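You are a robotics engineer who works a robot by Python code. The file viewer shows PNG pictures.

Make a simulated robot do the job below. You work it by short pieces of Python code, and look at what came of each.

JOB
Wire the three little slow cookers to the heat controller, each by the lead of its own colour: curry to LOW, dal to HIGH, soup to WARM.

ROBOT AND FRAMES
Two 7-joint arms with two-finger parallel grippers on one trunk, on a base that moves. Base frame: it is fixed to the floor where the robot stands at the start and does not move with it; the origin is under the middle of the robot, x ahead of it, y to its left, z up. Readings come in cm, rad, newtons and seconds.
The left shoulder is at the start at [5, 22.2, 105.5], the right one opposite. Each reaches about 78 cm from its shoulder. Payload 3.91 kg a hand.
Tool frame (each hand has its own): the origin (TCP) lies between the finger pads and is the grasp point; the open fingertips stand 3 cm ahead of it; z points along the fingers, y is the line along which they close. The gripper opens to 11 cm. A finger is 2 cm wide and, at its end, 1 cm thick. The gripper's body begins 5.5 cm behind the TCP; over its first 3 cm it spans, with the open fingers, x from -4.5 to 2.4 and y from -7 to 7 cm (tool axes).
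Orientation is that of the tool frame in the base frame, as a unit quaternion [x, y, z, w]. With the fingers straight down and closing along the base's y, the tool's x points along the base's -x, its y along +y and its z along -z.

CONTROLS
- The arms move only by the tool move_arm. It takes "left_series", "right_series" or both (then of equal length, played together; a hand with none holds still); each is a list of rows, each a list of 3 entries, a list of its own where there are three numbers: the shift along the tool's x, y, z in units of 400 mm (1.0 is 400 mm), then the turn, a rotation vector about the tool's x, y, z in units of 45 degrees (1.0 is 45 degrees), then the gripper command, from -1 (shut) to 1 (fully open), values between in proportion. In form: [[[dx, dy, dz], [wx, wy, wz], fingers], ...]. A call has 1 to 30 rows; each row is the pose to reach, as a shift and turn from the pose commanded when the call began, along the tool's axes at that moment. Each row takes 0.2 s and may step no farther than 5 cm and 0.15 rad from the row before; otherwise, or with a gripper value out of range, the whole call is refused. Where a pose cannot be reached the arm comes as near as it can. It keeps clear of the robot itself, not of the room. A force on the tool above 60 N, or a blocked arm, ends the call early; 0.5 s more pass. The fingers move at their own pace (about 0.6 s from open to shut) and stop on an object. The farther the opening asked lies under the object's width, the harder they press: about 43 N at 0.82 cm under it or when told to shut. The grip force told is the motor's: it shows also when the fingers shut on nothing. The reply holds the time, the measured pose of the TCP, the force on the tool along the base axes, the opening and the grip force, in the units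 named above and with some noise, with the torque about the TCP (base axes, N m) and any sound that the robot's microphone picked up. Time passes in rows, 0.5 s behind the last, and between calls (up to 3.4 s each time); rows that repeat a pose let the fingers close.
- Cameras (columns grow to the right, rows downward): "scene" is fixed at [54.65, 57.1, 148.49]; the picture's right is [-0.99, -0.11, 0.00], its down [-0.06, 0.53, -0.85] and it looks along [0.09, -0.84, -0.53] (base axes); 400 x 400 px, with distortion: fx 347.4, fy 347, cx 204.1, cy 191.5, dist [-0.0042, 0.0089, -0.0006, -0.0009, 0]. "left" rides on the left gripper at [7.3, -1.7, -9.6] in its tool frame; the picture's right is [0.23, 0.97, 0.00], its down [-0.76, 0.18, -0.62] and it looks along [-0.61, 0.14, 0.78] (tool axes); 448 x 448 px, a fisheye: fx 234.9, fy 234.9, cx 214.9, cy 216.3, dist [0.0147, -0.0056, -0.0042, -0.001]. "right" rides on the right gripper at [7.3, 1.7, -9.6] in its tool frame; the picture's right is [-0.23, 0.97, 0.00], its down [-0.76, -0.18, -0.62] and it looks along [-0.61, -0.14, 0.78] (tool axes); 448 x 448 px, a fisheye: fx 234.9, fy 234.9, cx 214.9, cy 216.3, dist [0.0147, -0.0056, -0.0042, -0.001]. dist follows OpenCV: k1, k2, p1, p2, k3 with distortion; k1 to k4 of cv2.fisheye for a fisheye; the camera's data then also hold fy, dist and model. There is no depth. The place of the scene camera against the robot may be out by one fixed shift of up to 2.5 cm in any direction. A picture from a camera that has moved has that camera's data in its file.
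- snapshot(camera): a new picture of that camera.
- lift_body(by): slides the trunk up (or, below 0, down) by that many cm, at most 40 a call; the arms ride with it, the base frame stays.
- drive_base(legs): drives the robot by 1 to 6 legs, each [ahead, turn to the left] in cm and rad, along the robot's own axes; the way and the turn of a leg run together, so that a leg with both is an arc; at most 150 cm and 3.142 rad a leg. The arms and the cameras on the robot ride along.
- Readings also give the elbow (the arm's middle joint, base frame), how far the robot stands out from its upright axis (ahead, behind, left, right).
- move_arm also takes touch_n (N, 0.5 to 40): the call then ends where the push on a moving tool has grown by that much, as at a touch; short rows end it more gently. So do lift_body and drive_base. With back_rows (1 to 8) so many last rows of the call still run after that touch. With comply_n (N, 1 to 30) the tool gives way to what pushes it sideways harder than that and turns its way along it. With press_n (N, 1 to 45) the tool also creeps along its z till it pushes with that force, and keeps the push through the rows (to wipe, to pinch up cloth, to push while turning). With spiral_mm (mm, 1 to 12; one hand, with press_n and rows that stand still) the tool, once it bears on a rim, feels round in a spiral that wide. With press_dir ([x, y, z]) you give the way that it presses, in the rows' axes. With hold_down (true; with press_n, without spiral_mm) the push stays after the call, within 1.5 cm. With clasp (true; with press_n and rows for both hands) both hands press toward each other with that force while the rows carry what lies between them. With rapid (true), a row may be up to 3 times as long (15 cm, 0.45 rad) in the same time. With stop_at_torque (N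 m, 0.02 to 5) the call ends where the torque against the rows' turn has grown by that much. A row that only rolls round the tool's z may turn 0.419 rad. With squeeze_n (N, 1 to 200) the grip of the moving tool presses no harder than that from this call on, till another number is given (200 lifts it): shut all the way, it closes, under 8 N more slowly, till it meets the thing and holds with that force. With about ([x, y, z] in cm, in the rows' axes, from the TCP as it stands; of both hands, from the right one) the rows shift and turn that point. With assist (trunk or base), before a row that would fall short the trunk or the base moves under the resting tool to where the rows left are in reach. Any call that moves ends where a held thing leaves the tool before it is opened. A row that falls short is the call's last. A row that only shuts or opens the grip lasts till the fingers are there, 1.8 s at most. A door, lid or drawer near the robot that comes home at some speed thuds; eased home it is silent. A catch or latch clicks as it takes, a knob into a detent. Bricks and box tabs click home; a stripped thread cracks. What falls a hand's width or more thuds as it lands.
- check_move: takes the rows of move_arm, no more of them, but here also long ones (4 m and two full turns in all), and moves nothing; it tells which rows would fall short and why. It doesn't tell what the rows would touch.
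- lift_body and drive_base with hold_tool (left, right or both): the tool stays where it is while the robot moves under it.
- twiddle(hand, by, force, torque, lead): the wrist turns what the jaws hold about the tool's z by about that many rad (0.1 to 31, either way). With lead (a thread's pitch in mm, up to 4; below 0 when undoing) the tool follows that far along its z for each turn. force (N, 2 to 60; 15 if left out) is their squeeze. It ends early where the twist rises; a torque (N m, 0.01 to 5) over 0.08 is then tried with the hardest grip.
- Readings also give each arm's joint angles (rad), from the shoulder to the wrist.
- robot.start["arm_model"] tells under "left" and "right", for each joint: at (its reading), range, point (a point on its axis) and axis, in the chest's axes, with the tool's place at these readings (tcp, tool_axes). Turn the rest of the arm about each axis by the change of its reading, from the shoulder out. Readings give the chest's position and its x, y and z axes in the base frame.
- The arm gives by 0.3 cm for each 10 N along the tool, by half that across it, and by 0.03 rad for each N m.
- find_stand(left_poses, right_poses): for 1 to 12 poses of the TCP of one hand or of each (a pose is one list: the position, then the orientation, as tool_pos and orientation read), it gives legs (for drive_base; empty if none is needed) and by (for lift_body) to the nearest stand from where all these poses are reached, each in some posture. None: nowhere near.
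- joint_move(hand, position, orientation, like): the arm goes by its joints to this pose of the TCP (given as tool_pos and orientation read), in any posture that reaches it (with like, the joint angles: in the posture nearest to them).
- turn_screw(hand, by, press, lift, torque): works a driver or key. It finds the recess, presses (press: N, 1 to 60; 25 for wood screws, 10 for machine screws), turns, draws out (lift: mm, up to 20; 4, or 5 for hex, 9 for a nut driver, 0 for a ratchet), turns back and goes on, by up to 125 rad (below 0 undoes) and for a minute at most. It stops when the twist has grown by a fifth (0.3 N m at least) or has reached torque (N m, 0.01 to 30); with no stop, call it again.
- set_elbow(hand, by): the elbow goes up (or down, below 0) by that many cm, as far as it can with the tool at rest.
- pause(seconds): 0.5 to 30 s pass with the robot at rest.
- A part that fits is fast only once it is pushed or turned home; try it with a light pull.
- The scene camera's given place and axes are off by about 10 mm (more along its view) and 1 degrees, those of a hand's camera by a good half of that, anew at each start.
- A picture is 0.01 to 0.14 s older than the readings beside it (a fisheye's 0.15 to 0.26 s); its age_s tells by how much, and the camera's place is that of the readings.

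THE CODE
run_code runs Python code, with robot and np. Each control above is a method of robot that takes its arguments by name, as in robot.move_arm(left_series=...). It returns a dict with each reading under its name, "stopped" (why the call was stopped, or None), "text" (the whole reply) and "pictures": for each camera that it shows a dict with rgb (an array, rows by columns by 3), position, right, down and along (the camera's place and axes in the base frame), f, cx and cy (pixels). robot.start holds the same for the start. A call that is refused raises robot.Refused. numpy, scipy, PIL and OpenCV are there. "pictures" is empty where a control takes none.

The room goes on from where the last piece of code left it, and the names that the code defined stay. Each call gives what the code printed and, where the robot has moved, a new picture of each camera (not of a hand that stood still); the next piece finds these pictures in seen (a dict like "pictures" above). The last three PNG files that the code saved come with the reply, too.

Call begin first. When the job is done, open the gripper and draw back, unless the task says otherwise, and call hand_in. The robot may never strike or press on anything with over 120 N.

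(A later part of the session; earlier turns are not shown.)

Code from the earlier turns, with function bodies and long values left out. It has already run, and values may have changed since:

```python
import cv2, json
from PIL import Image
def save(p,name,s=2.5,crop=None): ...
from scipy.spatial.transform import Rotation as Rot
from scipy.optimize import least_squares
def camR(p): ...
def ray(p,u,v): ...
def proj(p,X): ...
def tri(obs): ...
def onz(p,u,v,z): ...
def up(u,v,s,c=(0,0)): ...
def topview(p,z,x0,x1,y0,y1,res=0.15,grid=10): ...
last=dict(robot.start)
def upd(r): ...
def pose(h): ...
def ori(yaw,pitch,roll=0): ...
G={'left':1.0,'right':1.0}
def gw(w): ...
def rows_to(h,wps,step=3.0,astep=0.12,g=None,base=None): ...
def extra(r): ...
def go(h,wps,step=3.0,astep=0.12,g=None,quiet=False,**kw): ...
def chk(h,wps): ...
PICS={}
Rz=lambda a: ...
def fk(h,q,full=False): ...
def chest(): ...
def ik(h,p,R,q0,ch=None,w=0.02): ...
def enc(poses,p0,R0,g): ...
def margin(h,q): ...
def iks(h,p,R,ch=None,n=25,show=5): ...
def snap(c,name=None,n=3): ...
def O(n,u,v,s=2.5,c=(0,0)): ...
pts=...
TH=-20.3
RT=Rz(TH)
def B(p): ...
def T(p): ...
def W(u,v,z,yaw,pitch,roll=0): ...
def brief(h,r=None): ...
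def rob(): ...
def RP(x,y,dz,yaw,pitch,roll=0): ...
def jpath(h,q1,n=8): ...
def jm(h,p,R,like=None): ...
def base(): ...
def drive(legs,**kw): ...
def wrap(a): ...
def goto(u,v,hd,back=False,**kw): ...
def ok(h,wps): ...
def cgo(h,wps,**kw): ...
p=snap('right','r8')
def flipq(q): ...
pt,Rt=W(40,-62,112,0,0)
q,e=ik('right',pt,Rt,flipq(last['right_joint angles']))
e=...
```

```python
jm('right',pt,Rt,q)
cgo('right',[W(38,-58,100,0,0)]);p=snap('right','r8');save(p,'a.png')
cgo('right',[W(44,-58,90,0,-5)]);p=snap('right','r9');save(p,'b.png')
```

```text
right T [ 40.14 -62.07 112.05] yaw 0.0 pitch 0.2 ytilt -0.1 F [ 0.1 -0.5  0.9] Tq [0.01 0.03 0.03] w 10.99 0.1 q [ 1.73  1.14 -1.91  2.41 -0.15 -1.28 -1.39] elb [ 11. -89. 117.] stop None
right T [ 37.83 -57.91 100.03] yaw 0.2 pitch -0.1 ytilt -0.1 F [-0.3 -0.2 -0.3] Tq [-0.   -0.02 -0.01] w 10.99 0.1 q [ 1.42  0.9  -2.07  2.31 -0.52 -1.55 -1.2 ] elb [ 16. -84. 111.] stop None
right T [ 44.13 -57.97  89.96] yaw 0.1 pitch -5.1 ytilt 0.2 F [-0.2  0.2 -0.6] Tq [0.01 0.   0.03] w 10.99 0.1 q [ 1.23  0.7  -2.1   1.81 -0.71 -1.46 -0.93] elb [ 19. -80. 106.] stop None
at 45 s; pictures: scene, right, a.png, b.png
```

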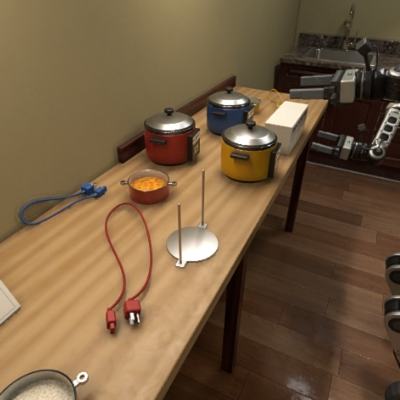

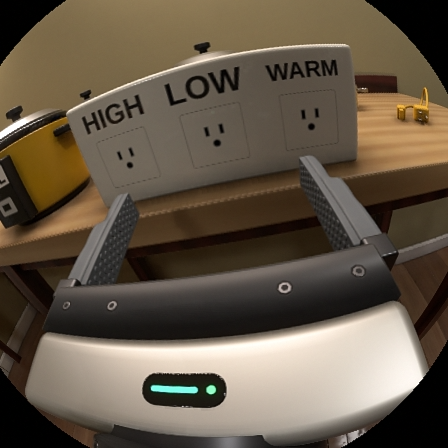

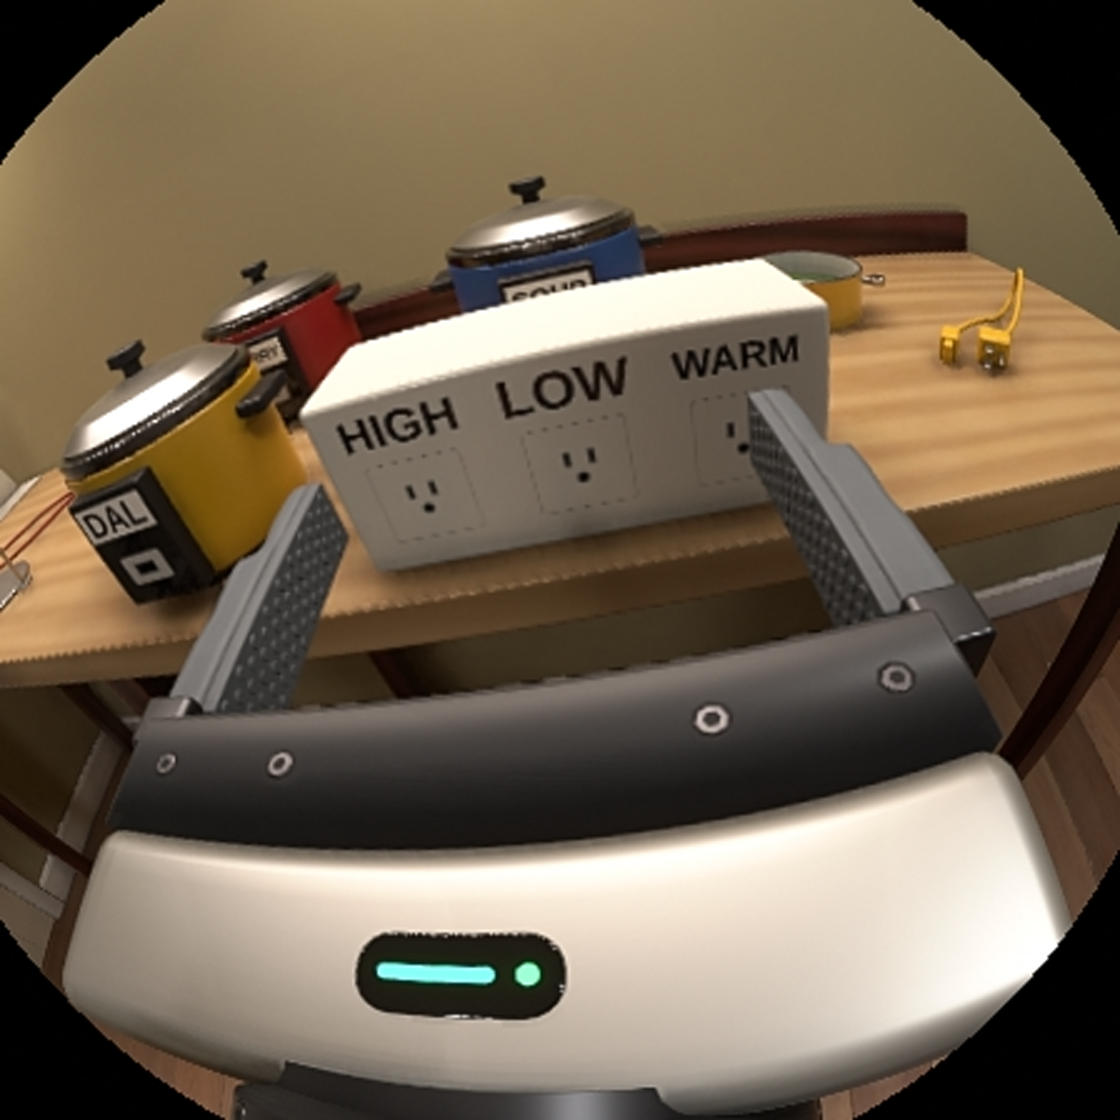

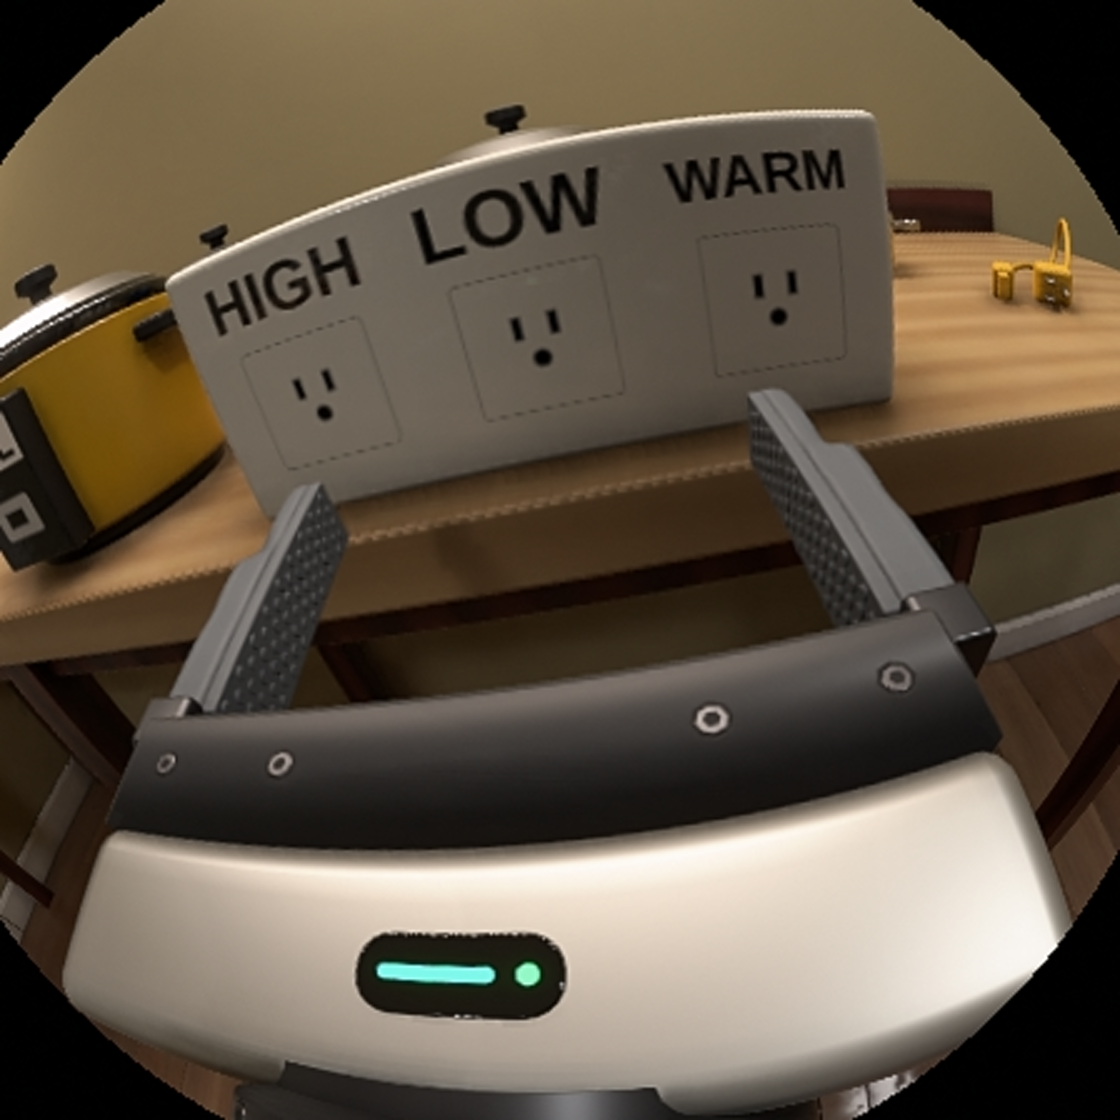

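```python
def montage(names,fn,s=1.3,cols=3):
    ims=[cv2.resize(PICS[n]['rgb'],None,fx=s,fy=s,interpolation=cv2.INTER_CUBIC) for n in names]
    for im,n in zip(ims,names): cv2.putText(im,n,(5,20),0,0.7,(255,255,255),2)
    while len(ims)%cols: ims.append(np.zeros_like(ims[0]))
    Image.fromarray(np.vstack([np.hstack(ims[i:i+cols]) for i in range(0,len(ims),cols)])).save(fn)
V={'r10':W(45,-66,90,8,-5),'r11':W(43,-62,94,20,8,-25),'r12':W(43,-54,94,-20,5,25),'r13':W(48,-57,96,0,25),'r14':W(46,-49,90,0,-5),'r15':W(44,-40,92,10,0,0),'r16':W(46,-29,90,8,-3),'r17':W(47,-30,95,10,25),'r18':W(44,-24,92,-10,5)}
done=[]
for n,w in V.items():
    if ok('right',[w]):
        go('right',[w]);upd(robot.pause(seconds=0.5));snap('right',n);done.append(n)
montage(done,'a.png',1)
```

```text
right T [ 44.95 -66.17  90.04] yaw 7.5 pitch -5.0 ytilt -0.2 F [-0.2 -0.3 -0.7] Tq [0.01 0.01 0.01] w 10.99 0.0 q [ 1.27  0.96 -2.15  1.77 -0.97 -1.17 -0.68] elb [ 14. -86. 108.] stop None
right T [ 42.86 -61.94  93.94] yaw 24.1 pitch 9.0 ytilt 24.8 F [-0.3  0.8  0.7] Tq [ 0.   -0.01  0.01] w 10.99 0.1 q [ 1.51  1.12 -2.16  2.03 -0.78 -0.76 -1.33] elb [ 11. -88. 112.] stop None
right T [ 43.07 -53.93  94.02] yaw -22.7 pitch 5.6 ytilt -24.7 F [-0.4 -0.  -0.5] Tq [-0.01 -0.   -0.03] w 10.99 0.2 q [ 1.1   0.52 -1.7   1.89 -0.37 -1.8  -0.92] elb [ 21. -75. 102.] stop None
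right T [ 48.12 -57.04  96.01] yaw 0.2 pitch 25.1 ytilt -0.1 F [-0.6 -0.3  1.3] Tq [-0.    0.03 -0.01] w 10.99 0.1 q [ 1.43  0.81 -1.76  1.95  0.18 -1.13 -1.51] elb [ 19. -82. 111.] stop None
right T [ 45.98 -48.9   89.89] yaw -0.2 pitch -5.1 ytilt -0.0 F [0.1 0.3 0. ] Tq [ 0.03  0.   -0.01] w 10.99 0.1 q [ 1.08  0.48 -1.86  1.66 -0.69 -1.44 -1.12] elb [ 21. -74. 101.] stop None
right T [ 43.81 -40.06  92.06] yaw 9.9 pitch -0.2 ytilt -0.2 F [0.5 0.2 0.5] Tq [-0.02  0.02  0.03] w 10.99 0.0 q [ 1.13  0.35 -1.83  1.73 -0.57 -1.37 -1.24] elb [ 23. -70. 102.] stop None
right T [ 45.93 -29.03  90.07] yaw 8.0 pitch -2.8 ytilt 0.1 F [ 0.5 -0.7  0.4] Tq [0.01 0.03 0.01] w 10.99 0.1 q [ 1.05 -0.07 -1.81  1.22 -0.58 -1.33 -1.21] elb [ 22. -58. 100.] stop None
right T [ 47.15 -29.94  94.93] yaw 10.0 pitch 24.8 ytilt -0.1 F [-0.3  0.1 -0.6] Tq [0.01 0.03 0.03] w 10.99 0.1 q [ 1.24  0.04 -1.56  1.47  0.11 -1.28 -1.66] elb [ 25. -61. 105.] stop None
CHECK: right hand would fall short: row 1 (row 1: joint 2 at its end (1 is at the shoulder); short by 0.5 cm and 0.035 rad; the last pose is in reach with the trunk moved by -5.0 cm; with assist the robot looks for a place from which the rows are in reach)
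at 61 s; pictures: scene, right, a.png
```

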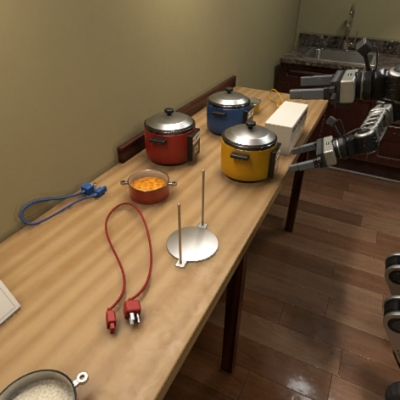

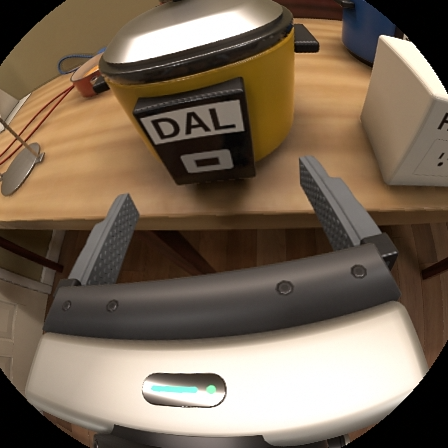

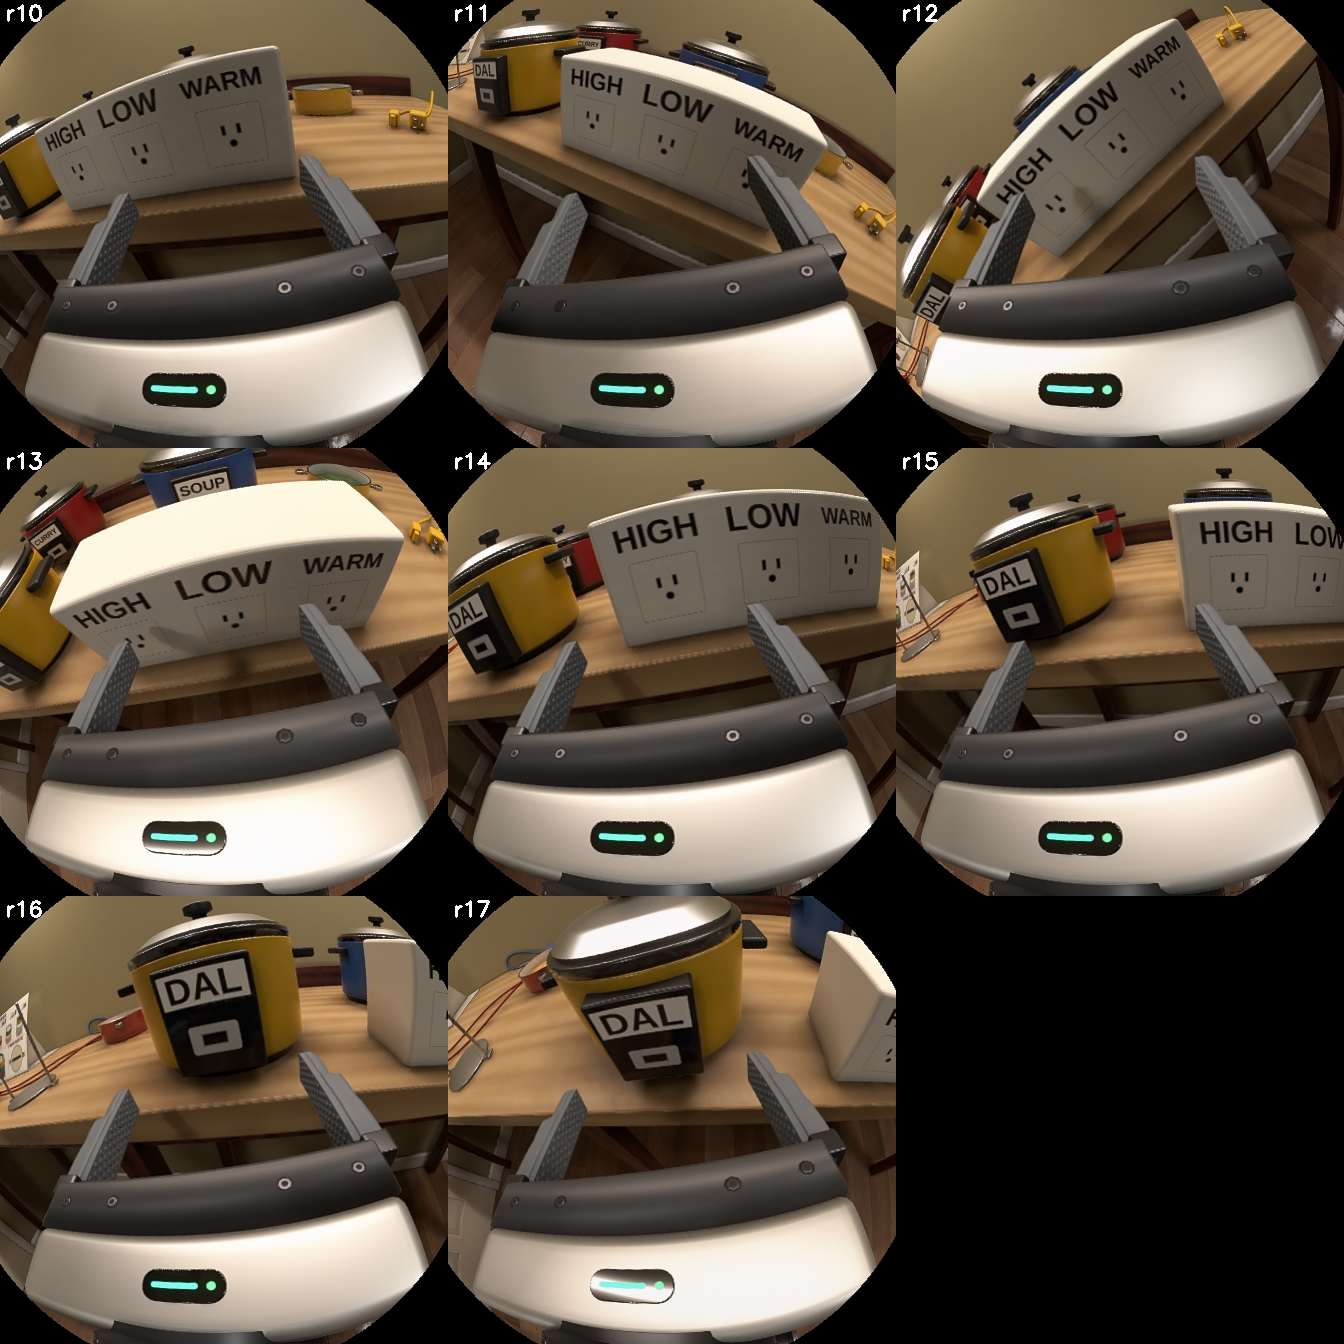

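```python
def TT(obs):
    X,e=tri(obs);return T(X).round(2),e
print(TT([O('r8',429,507),O('r9',325,412)]),TT([O('r8',584,477),O('r9',543,357)]),TT([O('r8',742,447),O('r9',779,316)]))
print(TT([O('r16',216,1037-896,1),O('r17',655-448,1057-896,1),O('r15',1021-896,614-448,1),O('r8',147,568)]))
def plane(p,o,ex,ey,w,h,res=0.04,ret=False):
    # o centre, ex to the right, ey up (table frame)
    xs=(np.arange(int(w/res))+.5)*res-w/2;ys=h/2-(np.arange(int(h/res))+.5)*res
    X,Y=np.meshgrid(xs,ys);Pt=np.array(o)+X[...,None]*np.array(ex)+Y[...,None]*np.array(ey)
    uv=proj(p,Pt@RT.T).astype(np.float32)
    im=cv2.remap(p['rgb'],uv[...,0],uv[...,1],cv2.INTER_CUBIC)
    return (im,uv,Pt) if ret else im
def grid(ims,fn,cols=2,labels=None):
    ims=[i.copy() for i in ims]
    if labels:
        for im,n in zip(ims,labels): cv2.putText(im,str(n),(5,18),0,0.6,(0,255,0),2)
    while len(ims)%cols: ims.append(np.zeros_like(ims[0]))
    Image.fromarray(np.vstack([np.hstack(ims[i:i+cols]) for i in range(0,len(ims),cols)])).save(fn)
ns=['r8','r9','r10','r11','r12','r13','r14','r15']
grid([plane(PICS[n],[53.9,-58.3,92.3],[0,-1,0],[0,0,1],30,14,0.045) for n in ns],'a.png',2,ns)
```

```text
(array([ 53.87, -49.67,  91.15]), [0.3, 0.5]) (array([ 53.77, -58.08,  91.19]), [0.6, 0.8]) (array([ 53.97, -66.52,  91.16]), [0.2, 0.3])
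(array([ 54.13, -28.02,  91.32]), [1.0, 1.8, 1.6, 1.0])
at 61 s; pictures: a.png
```

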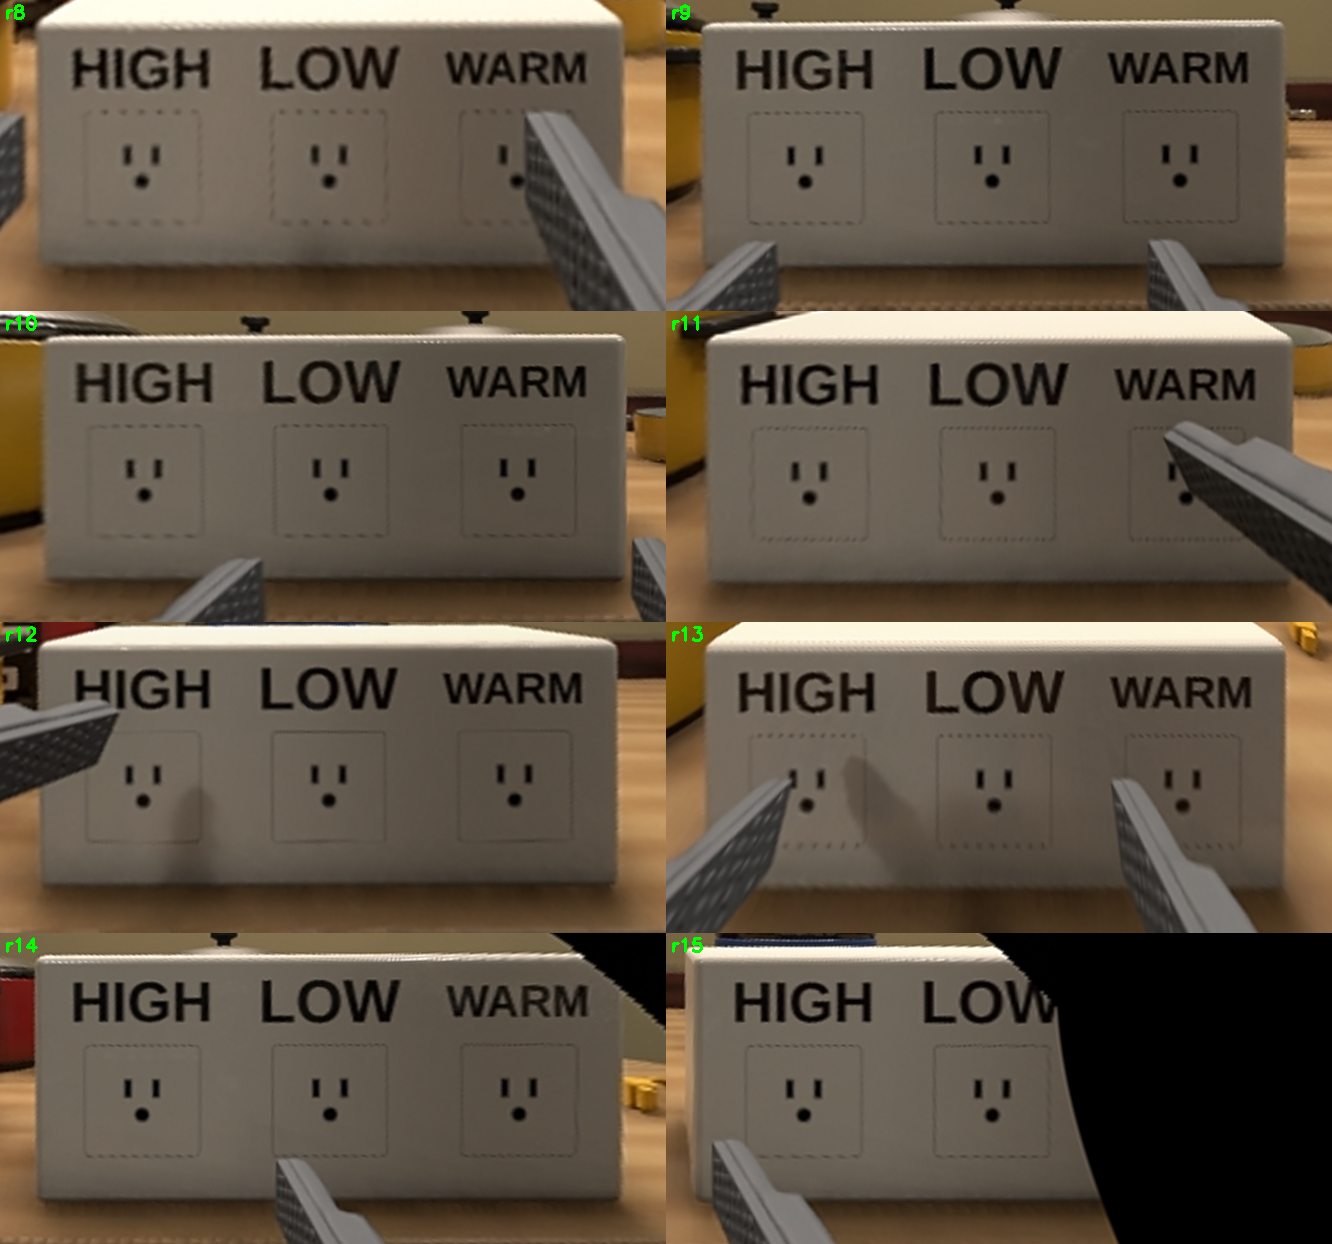

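```python
def gray(im): return cv2.cvtColor(im,cv2.COLOR_RGB2GRAY).astype(np.float32)
def subpix(m):
    _,mx,_,(x,y)=cv2.minMaxLoc(m)
    if not(0<x<m.shape[1]-1 and 0<y<m.shape[0]-1): return None
    dx=0.5*(m[y,x-1]-m[y,x+1])/(m[y,x-1]-2*m[y,x]+m[y,x+1]);dy=0.5*(m[y-1,x]-m[y+1,x])/(m[y-1,x]-2*m[y,x]+m[y+1,x])
    return x+dx,y+dy,mx
def match(ref,p,o,ex,ey,w,h,sr=0.8,res=0.03,thr=0.9):
    o,ex,ey=map(lambda a:np.array(a,float),(o,ex,ey))
    n=int(round(sr/res));wi=int(round(w/res));hi=int(round(h/res))
    t=gray(plane(ref,o,ex,ey,(wi+1e-6)*res,(hi+1e-6)*res,res));s=gray(plane(p,o,ex,ey,(wi+2*n+1e-6)*res,(hi+2*n+1e-6)*res,res))
    m=subpix(cv2.matchTemplate(s,t,cv2.TM_CCOEFF_NORMED))
    if m is None or m[2]<thr: return None
    return proj(p,B(o+ex*(m[0]-n)*res-ey*(m[1]-n)*res))
OBS=[];X0={}
ex,ey=[0,-1,0],[0,0,1]
feat={'sH':([53.9,-49.6,91.75],2.6,2.6),'sL':([53.9,-58.05,91.75],2.6,2.6),'sW':([53.9,-66.5,91.75],2.6,2.6),
 't1':([53.9,-47.7,96.2],2.8,2.4),'t2':([53.9,-51.4,96.2],2.8,2.4),'t3':([53.9,-56.4,96.2],2.8,2.4),'t4':([53.9,-59.8,96.2],2.8,2.4),'t5':([53.9,-64.8,96.2],2.8,2.2),'t6':([53.9,-68.3,96.2],2.8,2.2)}
for k,(o,w,h) in feat.items():
    X0[k]=B(o)
    for n in ns+['r17']:
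        uv=match(PICS['r9'],PICS[n],o,ex,ey,w,h)
        if uv is not None: OBS.append((n,k,uv))
a=np.radians(0);ex2=[np.sin(a),-np.cos(a),0]
ns2=['r8','r11','r14','r15','r16','r17']
grid([plane(PICS[n],[54.1,-28.0,93],ex2,ey,10,12,0.03) for n in ns2],'a.png',3,ns2)
from collections import Counter
print(Counter(n for n,k,uv in OBS),Counter(k for n,k,uv in OBS))
```

```text
Counter({'r9': 9, 'r10': 9, 'r14': 9, 'r8': 8, 'r11': 8, 'r12': 8, 'r13': 8, 'r15': 5}) Counter({'sL': 8, 't2': 8, 't3': 8, 'sH': 7, 't1': 7, 't4': 7, 't5': 7, 't6': 7, 'sW': 5})
at 61 s; pictures: a.png
```

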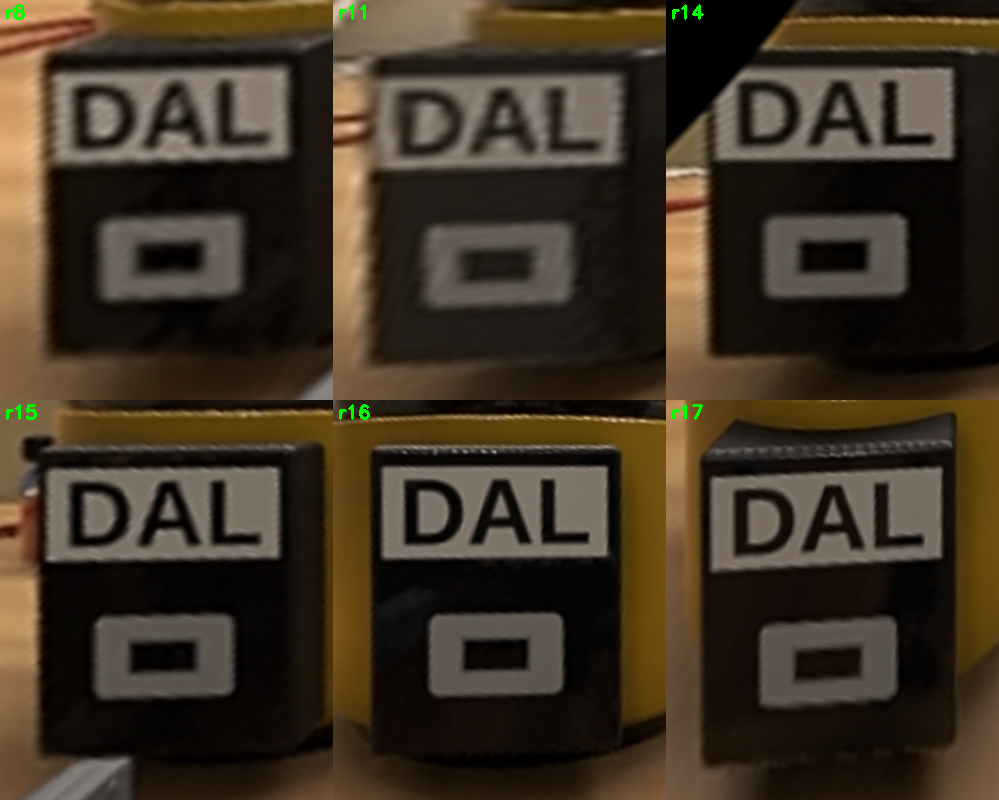

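```python
a=np.radians(-3);ex2=np.array([np.sin(a),-np.cos(a),0])
c0=np.array([54.1,-27.9,91.35])
for k,(dx,dz,w,h) in {'dI':(0,0,4.4,3.0),'dD':(-1.8,4.3,2.4,2.6),'dL':(1.9,4.3,2.4,2.6),'dA':(0,4.3,2.4,2.6)}.items():
    o=c0+ex2*dx+np.array([0,0,dz]);X0[k]=B(o)
    for n in ns2+['r10']:
        uv=match(PICS['r16'],PICS[n],o,ex2,ey,w,h,thr=0.88)
        if uv is not None: OBS.append((n,k,uv))
SIG={}
name_of={id(v):k for k,v in PICS.items()}
for k in ['tbl FR','rail top R','soup knob','curry knob','yel plug','yel conn','yel loop','soup inlet','curry inlet']:
    X0[k]=tri(pts[k])[0];SIG[k]=0.8
    for p,u,v in pts[k]: OBS.append((name_of[id(p)],k,np.array([u,v])))
for k,lst in {'soup knob':[('r7',484,373),('r8',526,181),('r9',505,108)],'curry knob':[('r7',227,406),('r8',253,265),('r9',213,230),('r6',960,399)],'rail top R':[('r7',947,297),('r8',967,213),('r9',992,190)],'soup inlet':[('r7',521,548)]}.items():
    for n,u,v in lst: OBS.append((n,k,np.array(up(u,v,2.5))))
NOM={'right':(np.array([7.3,1.7,-9.6]),),'left':(np.array([7.3,-1.7,-9.6]),)}
MOUNT={'right':np.zeros(6),'left':np.zeros(6)}
for n,p in PICS.items():
    p.setdefault('cam','right' if n[0]=='r' else 'left')
def corrected(p,m,d=None):
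    raw=p.get('raw') or {k:np.array(p[k],float) for k in ('position','right','down','along')}
    R=camR(raw);U,_,Vt=np.linalg.svd(R);R=U@Vt
    pos=raw['position']+R@m[:3];R=R@Rot.from_rotvec(m[3:]).as_matrix()
    if d is not None:
        piv=p['tool'][0] if 'tool' in p else pos
        D=Rot.from_rotvec(d[3:]).as_matrix();pos=piv+d[:3]+D@(pos-piv);R=D@R
    q=dict(p);q.update(position=pos,right=R[:,0],down=R[:,1],along=R[:,2],raw=raw);return q
def BA(OBS,X0,cams=('right',),sp=0.08,sr=0.002):
    names=sorted({n for n,k,uv in OBS});keys=sorted({k for n,k,uv in OBS})
    by={n:[(keys.index(k),uv,SIG.get(k,0.2)) for n2,k,uv in OBS if n2==n] for n in names}
    nm=6*len(cams)
    def unpack(x): return x[:nm].reshape(-1,6),x[nm:nm+6*len(names)].reshape(-1,6),x[nm+6*len(names):].reshape(-1,3)
    def f(x):
        M,D,X=unpack(x);r=[(M/np.array([.5]*3+[.01]*3)).ravel(),(D/np.array([sp]*3+[sr]*3)).ravel()]
        for i,n in enumerate(names):
            c=PICS[n]['cam'];q=corrected(PICS[n],M[cams.index(c)] if c in cams else MOUNT[c],D[i]);idx=[o[0] for o in by[n]]
            r.append(((proj(q,X[idx])-np.array([o[1] for o in by[n]]))/np.array([o[2] for o in by[n]])[:,None]).ravel())
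        return np.concatenate(r)
    x0=np.r_[np.concatenate([MOUNT[c] for c in cams]),np.zeros(6*len(names)),np.array([X0[k] for k in keys]).ravel()]
    s=least_squares(f,x0,loss='soft_l1',f_scale=2,x_scale='jac',max_nfev=30)
    M,D,X=unpack(s.x);cov=np.linalg.inv(s.jac.T@s.jac);sd=np.sqrt(np.diag(cov))
    print('mount',M[:,:3],np.degrees(M[:,3:]),'sd',sd[:3],np.degrees(sd[3:6]),'rms',np.sqrt(np.mean(s.fun[nm+6*len(names):]**2)))
    print('pose dev',D[:,:3].std(0),D[:,3:].std(0))
    return M,dict(zip(names,D)),dict(zip(keys,X))
M,D,X=BA(OBS,X0)
for k,x in X.items(): print(k,T(x).round(2))
```

```text
mount [[ 0.349 -0.145 -0.485]] [[-0.267 -0.185  0.204]] sd [0.099 0.103 0.124] [0.137 0.103 0.101] rms 0.31517503479661674
pose dev [0.04  0.044 0.032] [0.001 0.001 0.001]
curry inlet [ 81.86 -27.02  91.8 ]
curry knob [ 91.81 -25.8  104.33]
dA [ 53.87 -28.34  95.89]
dD [ 53.75 -26.6   95.9 ]
dI [ 53.84 -28.32  91.58]
dL [ 53.96 -30.2   95.86]
rail top R [ 103.73 -119.03   92.85]
sH [ 53.77 -50.    91.92]
sL [ 53.75 -58.53  91.87]
sW [ 53.73 -67.04  91.83]
soup inlet [ 73.33 -58.    91.63]
soup knob [ 83.02 -58.1  104.44]
t1 [ 53.83 -48.08  96.43]
t2 [ 53.82 -51.83  96.41]
t3 [ 53.81 -56.89  96.37]
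t4 [ 53.8  -60.33  96.35]
t5 [ 53.78 -65.36  96.31]
t6 [ 53.77 -68.88  96.29]
tbl FR [  51.21 -119.79   86.76]
yel conn [ 69.5  -91.17  88.68]
yel loop [  78.84 -107.78   91.22]
yel plug [ 67.47 -94.64  88.97]
at 61 s; pictures: none, as the robot has not moved
```

```python
MOUNT['right']=M[0]
def recal():
    for n in PICS:
        if PICS[n]['cam']!='scene': PICS[n]=corrected(PICS[n],MOUNT[PICS[n]['cam']],DEV.get(n))
DEV=dict(D);recal();XB=dict(X)
_snap0=snap
def snap(c,name=None,n=3):
    p=_snap0(c,None,n)
    if c!='scene': p=corrected(p,MOUNT[c])
    if name: PICS[name]=p
    return p
def tproj(p,xt):
    t,R=p['tool'];return proj(p,np.asarray(xt,float)@R.T+t)
def overlay(p,lines,crop=None,s=4,fn=None,dots=()):
    crop=crop or (0,0,448,448)
    im=cv2.resize(p['rgb'][crop[1]:crop[3],crop[0]:crop[2]],None,fx=s,fy=s,interpolation=cv2.INTER_CUBIC)
    for L,col in lines:
        L=np.asarray(L,float);Q=np.concatenate([np.linspace(L[i],L[i+1],8) for i in range(len(L)-1)])
        uv=(proj(p,Q)-crop[:2]+.5)*s-.5
        cv2.polylines(im,[np.round(uv*16).astype(np.int32)],False,col,1,cv2.LINE_AA,4)
    for X_,col in dots:
        uv=(proj(p,X_)-crop[:2]+.5)*s-.5;cv2.circle(im,tuple(np.round(uv*16).astype(int)),32,col,-1,cv2.LINE_AA,4)
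    if fn: Image.fromarray(im).save(fn)
    return im
def fingers(p,col=(0,255,0)):
    t,R=p['tool'];w=p['w']/2
    return [(np.array([[1,s*w,-4],[1,s*w,3],[-1,s*w,3],[-1,s*w,-4]])@R.T+t,col) for s in(1,-1)]+[(np.array([[1,s*w,3],[1,s*(w+1),3],[1,s*(w+1),0]])@R.T+t,col) for s in(1,-1)]
p=PICS['r13'];q=corrected(p,np.zeros(6))
a=overlay(p,fingers(p)+fingers(p),(60,140,400,300),4);b=overlay(q,fingers(q,(255,0,0)),(60,140,400,300),4)
grid([a,b],'a.png',1)
```

```text
at 61 s; pictures: a.png
```

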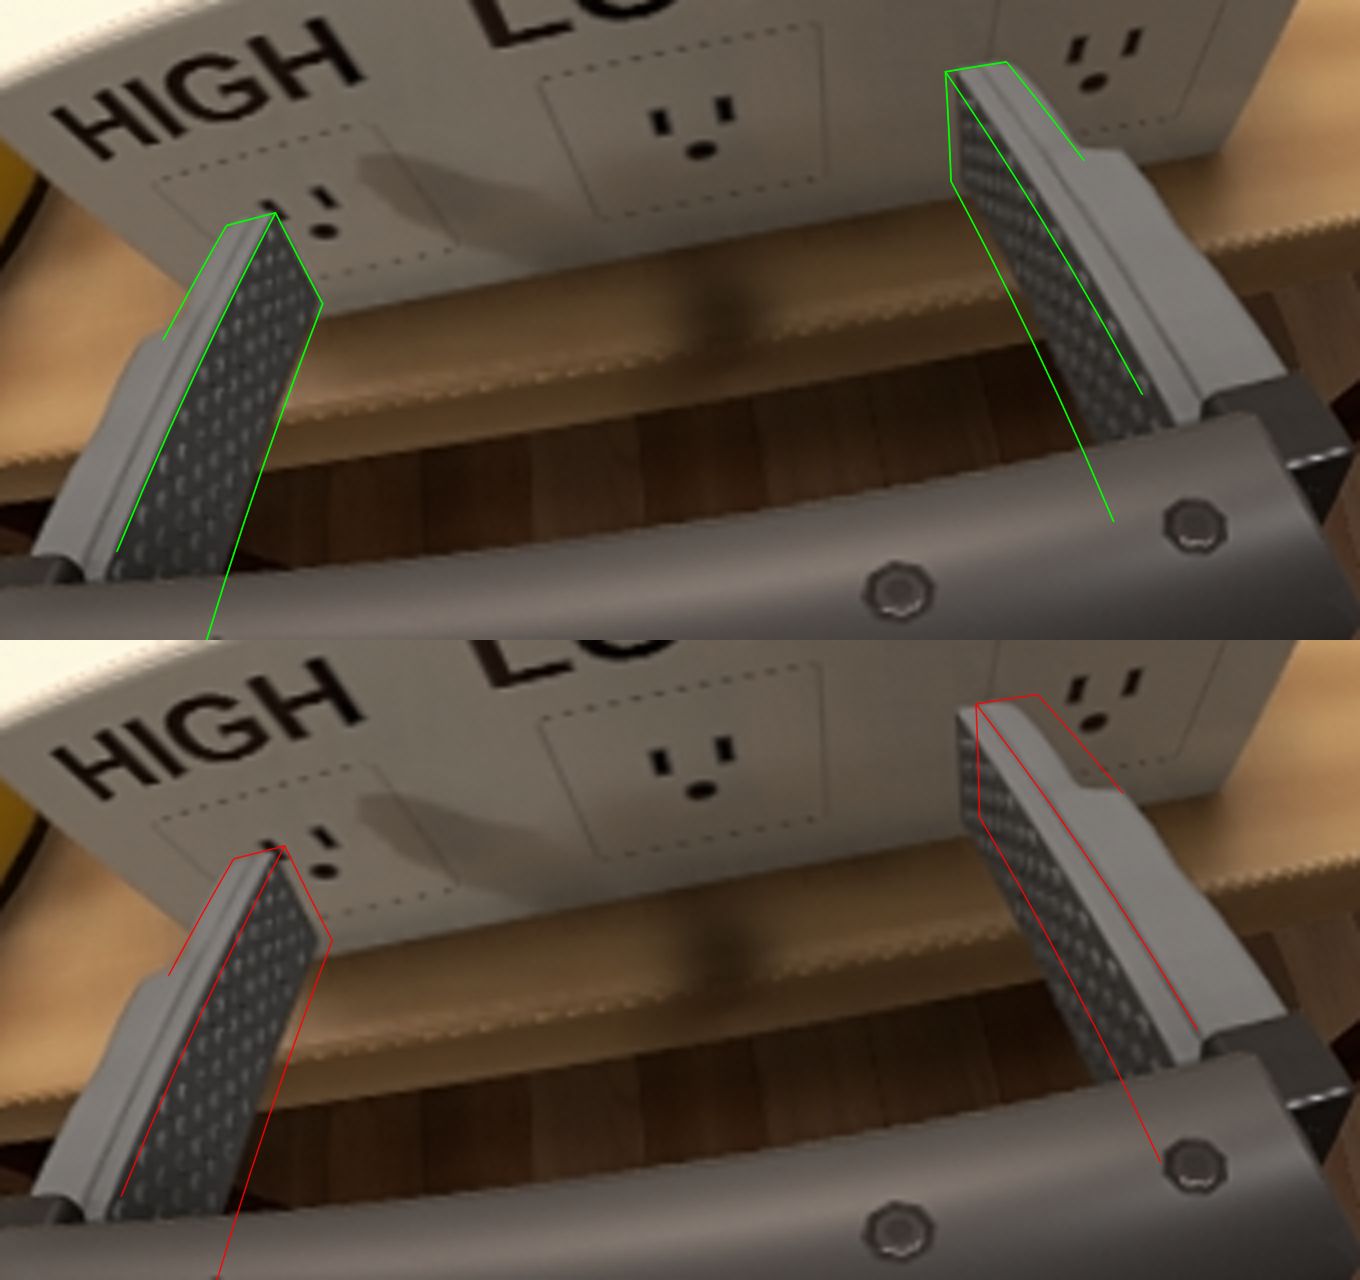

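```python
cgo('right',[W(42,-45,100,5,15),W(42,-80,106,-10,15)])
pt,Rt=W(40,-20,112,0,0)
q,e=ik('left',pt,Rt,flipq(last['left_joint angles']));print(q,e)
jpath('left',q)
```

```text
right T [ 41.86 -80.26 106.02] yaw -9.8 pitch 15.3 ytilt -0.3 F [ 0.9 -0.1  0.9] Tq [ 0.   -0.01  0.04] w 10.99 0.0 q [ 1.28  1.56 -1.42  2.16  0.19 -0.79 -1.68] elb [ -1. -92. 114.] stop None
[ 1.818  1.029 -1.955  2.383 -0.091 -1.322 -1.355] 3.110179951695774e-05
0.00 tcp [ 46. -14. 121.] wr [ 27. -14. 125.] elb [  8.   8. 122.]
0.14 tcp [ 43. -23. 116.] wr [ 27. -15. 123.] elb [  9.   8. 122.]
0.29 tcp [ 38. -30. 115.] wr [ 26. -16. 121.] elb [  9.   8. 121.]
0.43 tcp [ 34. -34. 117.] wr [ 25. -17. 119.] elb [ 10.   7. 121.]
0.57 tcp [ 34. -34. 121.] wr [ 25. -18. 117.] elb [ 11.   7. 120.]
0.71 tcp [ 36. -31. 122.] wr [ 23. -19. 115.] elb [ 11.   7. 119.]
0.86 tcp [ 39. -26. 119.] wr [ 22. -19. 113.] elb [ 12.   7. 119.]
1.00 tcp [ 40. -20. 112.] wr [ 21. -20. 112.] elb [ 12.   7. 118.]
at 65 s; pictures: scene, right
```

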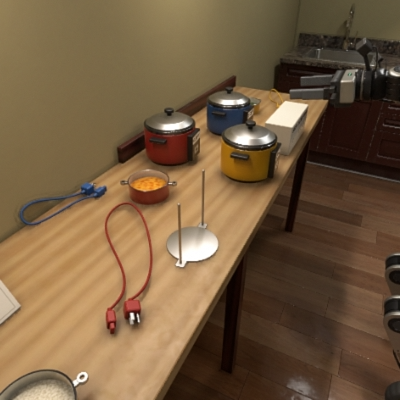

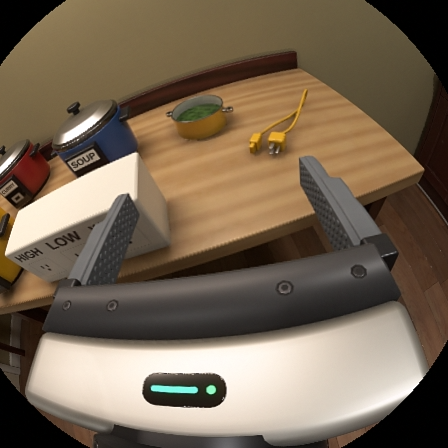

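```python
snap('right','r18')
jm('left',pt,Rt,q)
V={'l6':W(44,-28,93,0,0),'l7':W(44,-38,92,-10,3),'l8':W(43,-42,95,-22,8,25),'l9':W(43,-42,94,-5,5,-25),'l10':W(45,-50,92,-15,0),'l11':W(47,-50,97,-20,25),'l12':W(42,-45,106,-35,10)}
done=[]
for n,w in V.items():
    if ok('left',[w]):
        go('left',[w]);upd(robot.pause(seconds=0.5));snap('left',n);done.append(n)
montage(done,'a.png',1)
```

```text
left T [ 39.99 -20.13 112.05] yaw -0.2 pitch 0.1 ytilt 0.1 F [ 0.1  0.3 -0.5] Tq [ 0.01 -0.01  0.  ] w 10.98 0.0 q [ 1.87  1.02 -2.    2.38 -0.08 -1.32 -1.33] elb [ 12.   7. 119.] stop None
left T [ 44.01 -27.71  92.91] yaw -0.2 pitch -0.2 ytilt 0.3 F [-0.2  0.5  0.6] Tq [-0.04  0.02  0.03] w 10.98 0.0 q [ 1.36  0.55 -2.09  1.89 -0.47 -1.49 -1.04] elb [ 21.  -3. 108.] stop None
left T [ 44.06 -37.86  92.03] yaw -9.7 pitch 2.7 ytilt -0.3 F [-0.2  0.3  0.2] Tq [ 0.02  0.02 -0.01] w 10.98 0.0 q [ 1.35  0.33 -2.07  1.77 -0.4  -1.4  -1.08] elb [ 23. -10. 107.] stop None
left T [ 43.08 -42.01  94.99] yaw -25.7 pitch 8.9 ytilt -24.7 F [ 0.2 -0.3  0.3] Tq [ 0.01 -0.03  0.02] w 10.98 0.0 q [ 1.57  0.29 -2.16  1.86 -0.26 -1.21 -1.46] elb [ 25. -11. 114.] stop None
left T [ 43.   -41.89  93.98] yaw -2.3 pitch 5.8 ytilt 25.0 F [-0.8 -0.3 -0.7] Tq [ 0.02  0.01 -0.02] w 10.98 0.0 q [ 1.23  0.23 -1.85  1.75 -0.33 -1.5  -0.86] elb [ 23. -13. 105.] stop None
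left T [ 44.86 -50.23  91.95] yaw -14.9 pitch -0.1 ytilt -0.1 F [-0.3  0.5 -0.2] Tq [0.02 0.02 0.01] w 10.98 0.1 q [ 1.27 -0.01 -2.01  1.42 -0.39 -1.32 -1.1 ] elb [ 24. -20. 105.] stop None
left T [ 46.97 -50.04  96.97] yaw -20.3 pitch 25.2 ytilt 0.2 F [-0.4  0.2  0. ] Tq [ 0.04 -0.01  0.01] w 10.98 0.1 q [ 1.55  0.09 -1.85  1.55  0.33 -1.02 -1.49] elb [ 26. -17. 113.] stop None
left T [ 41.93 -44.81 106.05] yaw -35.4 pitch 9.9 ytilt 0.0 F [-0.7  0.2 -0.9] Tq [ 0.03 -0.02 -0.03] w 10.98 0.0 q [ 1.65  0.46 -1.83  2.    0.01 -0.88 -1.41] elb [ 23.  -6. 116.] stop None
at 83 s; pictures: scene, left, a.png
```

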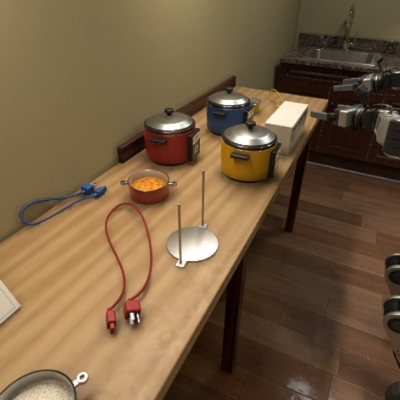

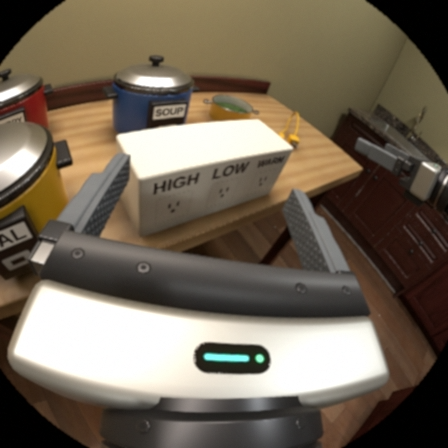

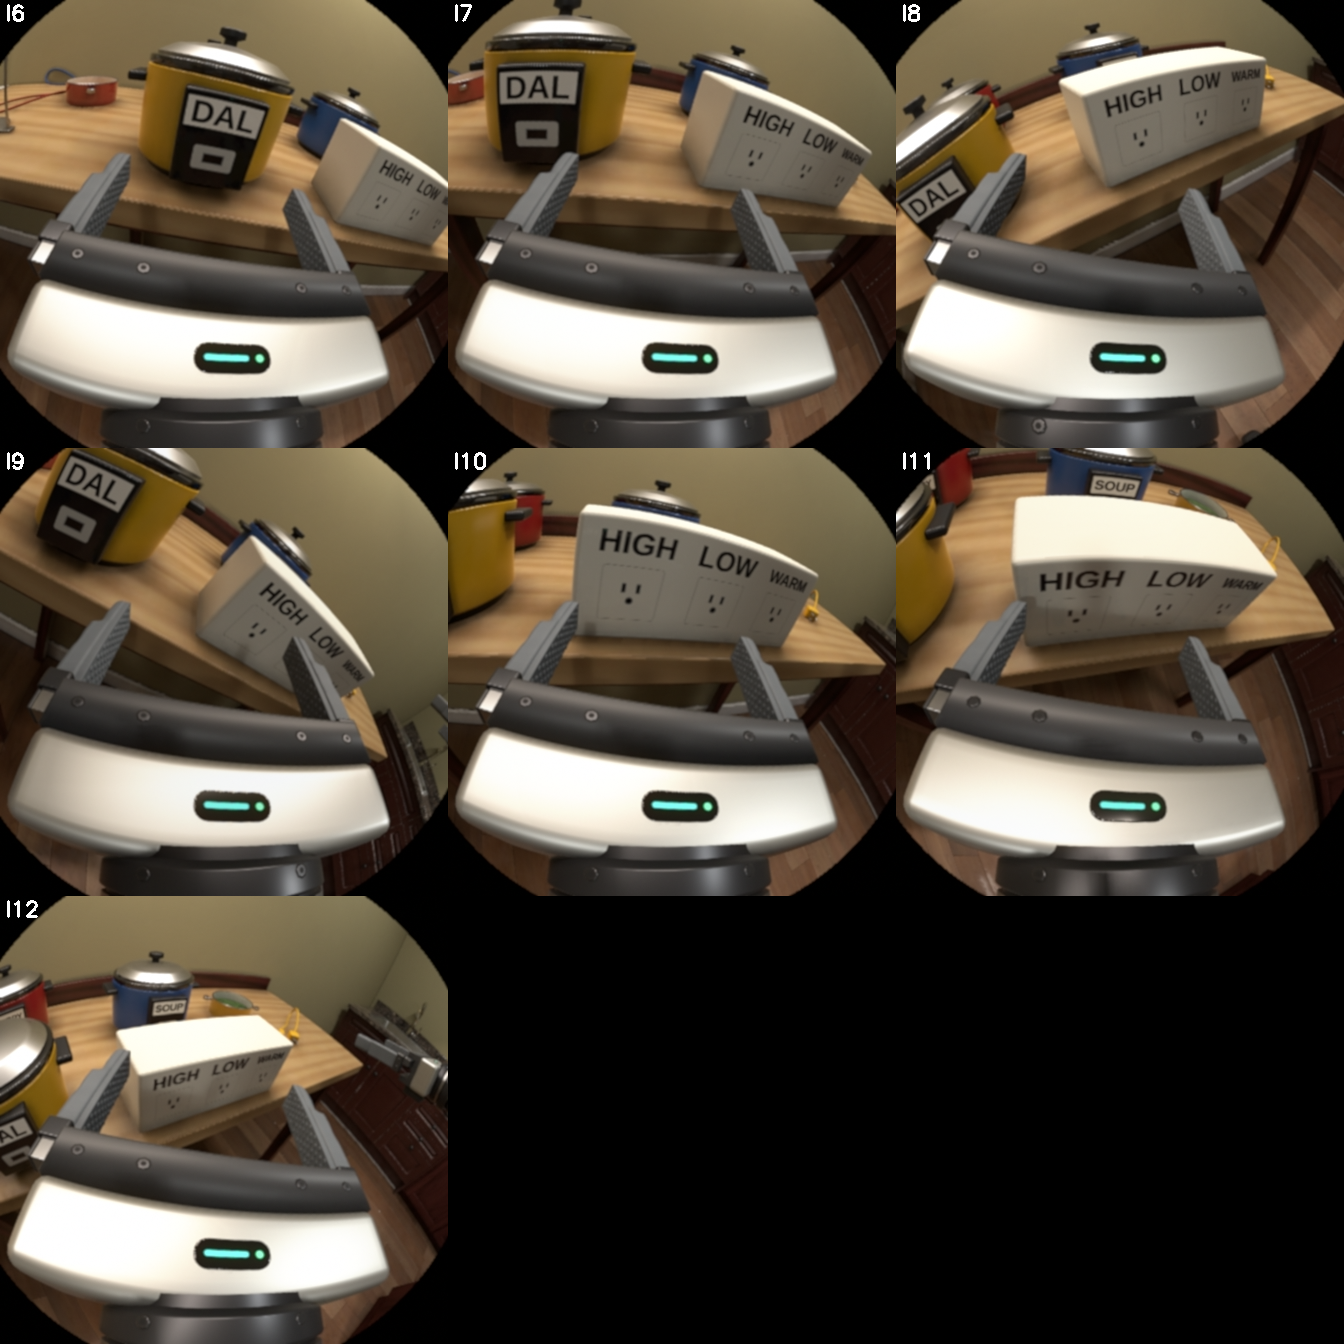

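```python
def blurred(p,s):
    q=dict(p);q['rgb']=cv2.GaussianBlur(p['rgb'],(0,0),s);return q
sz={k:(w,h) for k,(o,w,h) in feat.items()};sz.update({'dI':(4.4,3.0),'dD':(2.4,2.6),'dL':(2.4,2.6),'dA':(2.4,2.6)})
a=np.radians(-3.3);ex2=np.array([np.sin(a),-np.cos(a),0])
OL=[]
for k,(w,h) in sz.items():
    ref=blurred(PICS['r16'] if k[0]=='d' else PICS['r9'],1.0)
    for n in done:
        uv=match(ref,PICS[n],T(XB[k]),ex2 if k[0]=='d' else ex,ey,w,h,sr=1.2,thr=0.88)
        if uv is not None: OL.append((n,k,uv))
print(Counter(n for n,k,uv in OL))
for n,u,v in [('l7',738-448,47),('l8',1093-896,26),('l10',662-448,482-448),('l12',156,954-896),('l6',353,90)]: OL.append((n,'soup knob',np.array([u,v],float)))
M,D,X=BA(OBS+OL,XB,cams=('right','left'))
for k,x in X.items(): print(k,T(x).round(2))
MOUNT['right'],MOUNT['left']=M;DEV=dict(D);XB=dict(X);recal()
p=PICS['r13'];q=PICS['l11']
a=overlay(p,fingers(p),(40,140,380,300),4);b=overlay(q,fingers(q),(40,140,380,300),4)
grid([a,b],'a.png',1)
```

```text
Counter({'l8': 9, 'l9': 8, 'l7': 7, 'l10': 7, 'l11': 6, 'l6': 4, 'l12': 3})
mount [[ 0.381 -0.147 -0.485]
 [ 0.12   0.102 -1.06 ]] [[-0.256 -0.206  0.179]
 [-0.467  0.634 -0.005]] sd [0.083 0.085 0.102] [0.123 0.093 0.092] rms 0.367259080636493
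pose dev [0.053 0.045 0.035] [0.001 0.001 0.001]
curry inlet [ 81.88 -27.    91.78]
curry knob [ 91.82 -25.78 104.33]
dA [ 53.83 -28.41  95.89]
dD [ 53.72 -26.67  95.9 ]
dI [ 53.81 -28.38  91.59]
dL [ 53.91 -30.28  95.88]
rail top R [ 103.83 -119.06   92.84]
sH [ 53.79 -50.01  91.92]
sL [ 53.78 -58.55  91.87]
sW [ 53.75 -67.06  91.83]
soup inlet [ 73.38 -58.    91.59]
soup knob [ 83.19 -58.06 104.34]
t1 [ 53.85 -48.09  96.42]
t2 [ 53.85 -51.84  96.4 ]
t3 [ 53.82 -56.91  96.37]
t4 [ 53.81 -60.35  96.35]
t5 [ 53.8  -65.39  96.31]
t6 [ 53.79 -68.91  96.3 ]
tbl FR [  51.29 -120.02   86.6 ]
yel conn [ 69.6  -91.26  88.58]
yel loop [  78.97 -107.91   91.12]
yel plug [ 67.57 -94.74  88.86]
at 83 s; pictures: a.png
```

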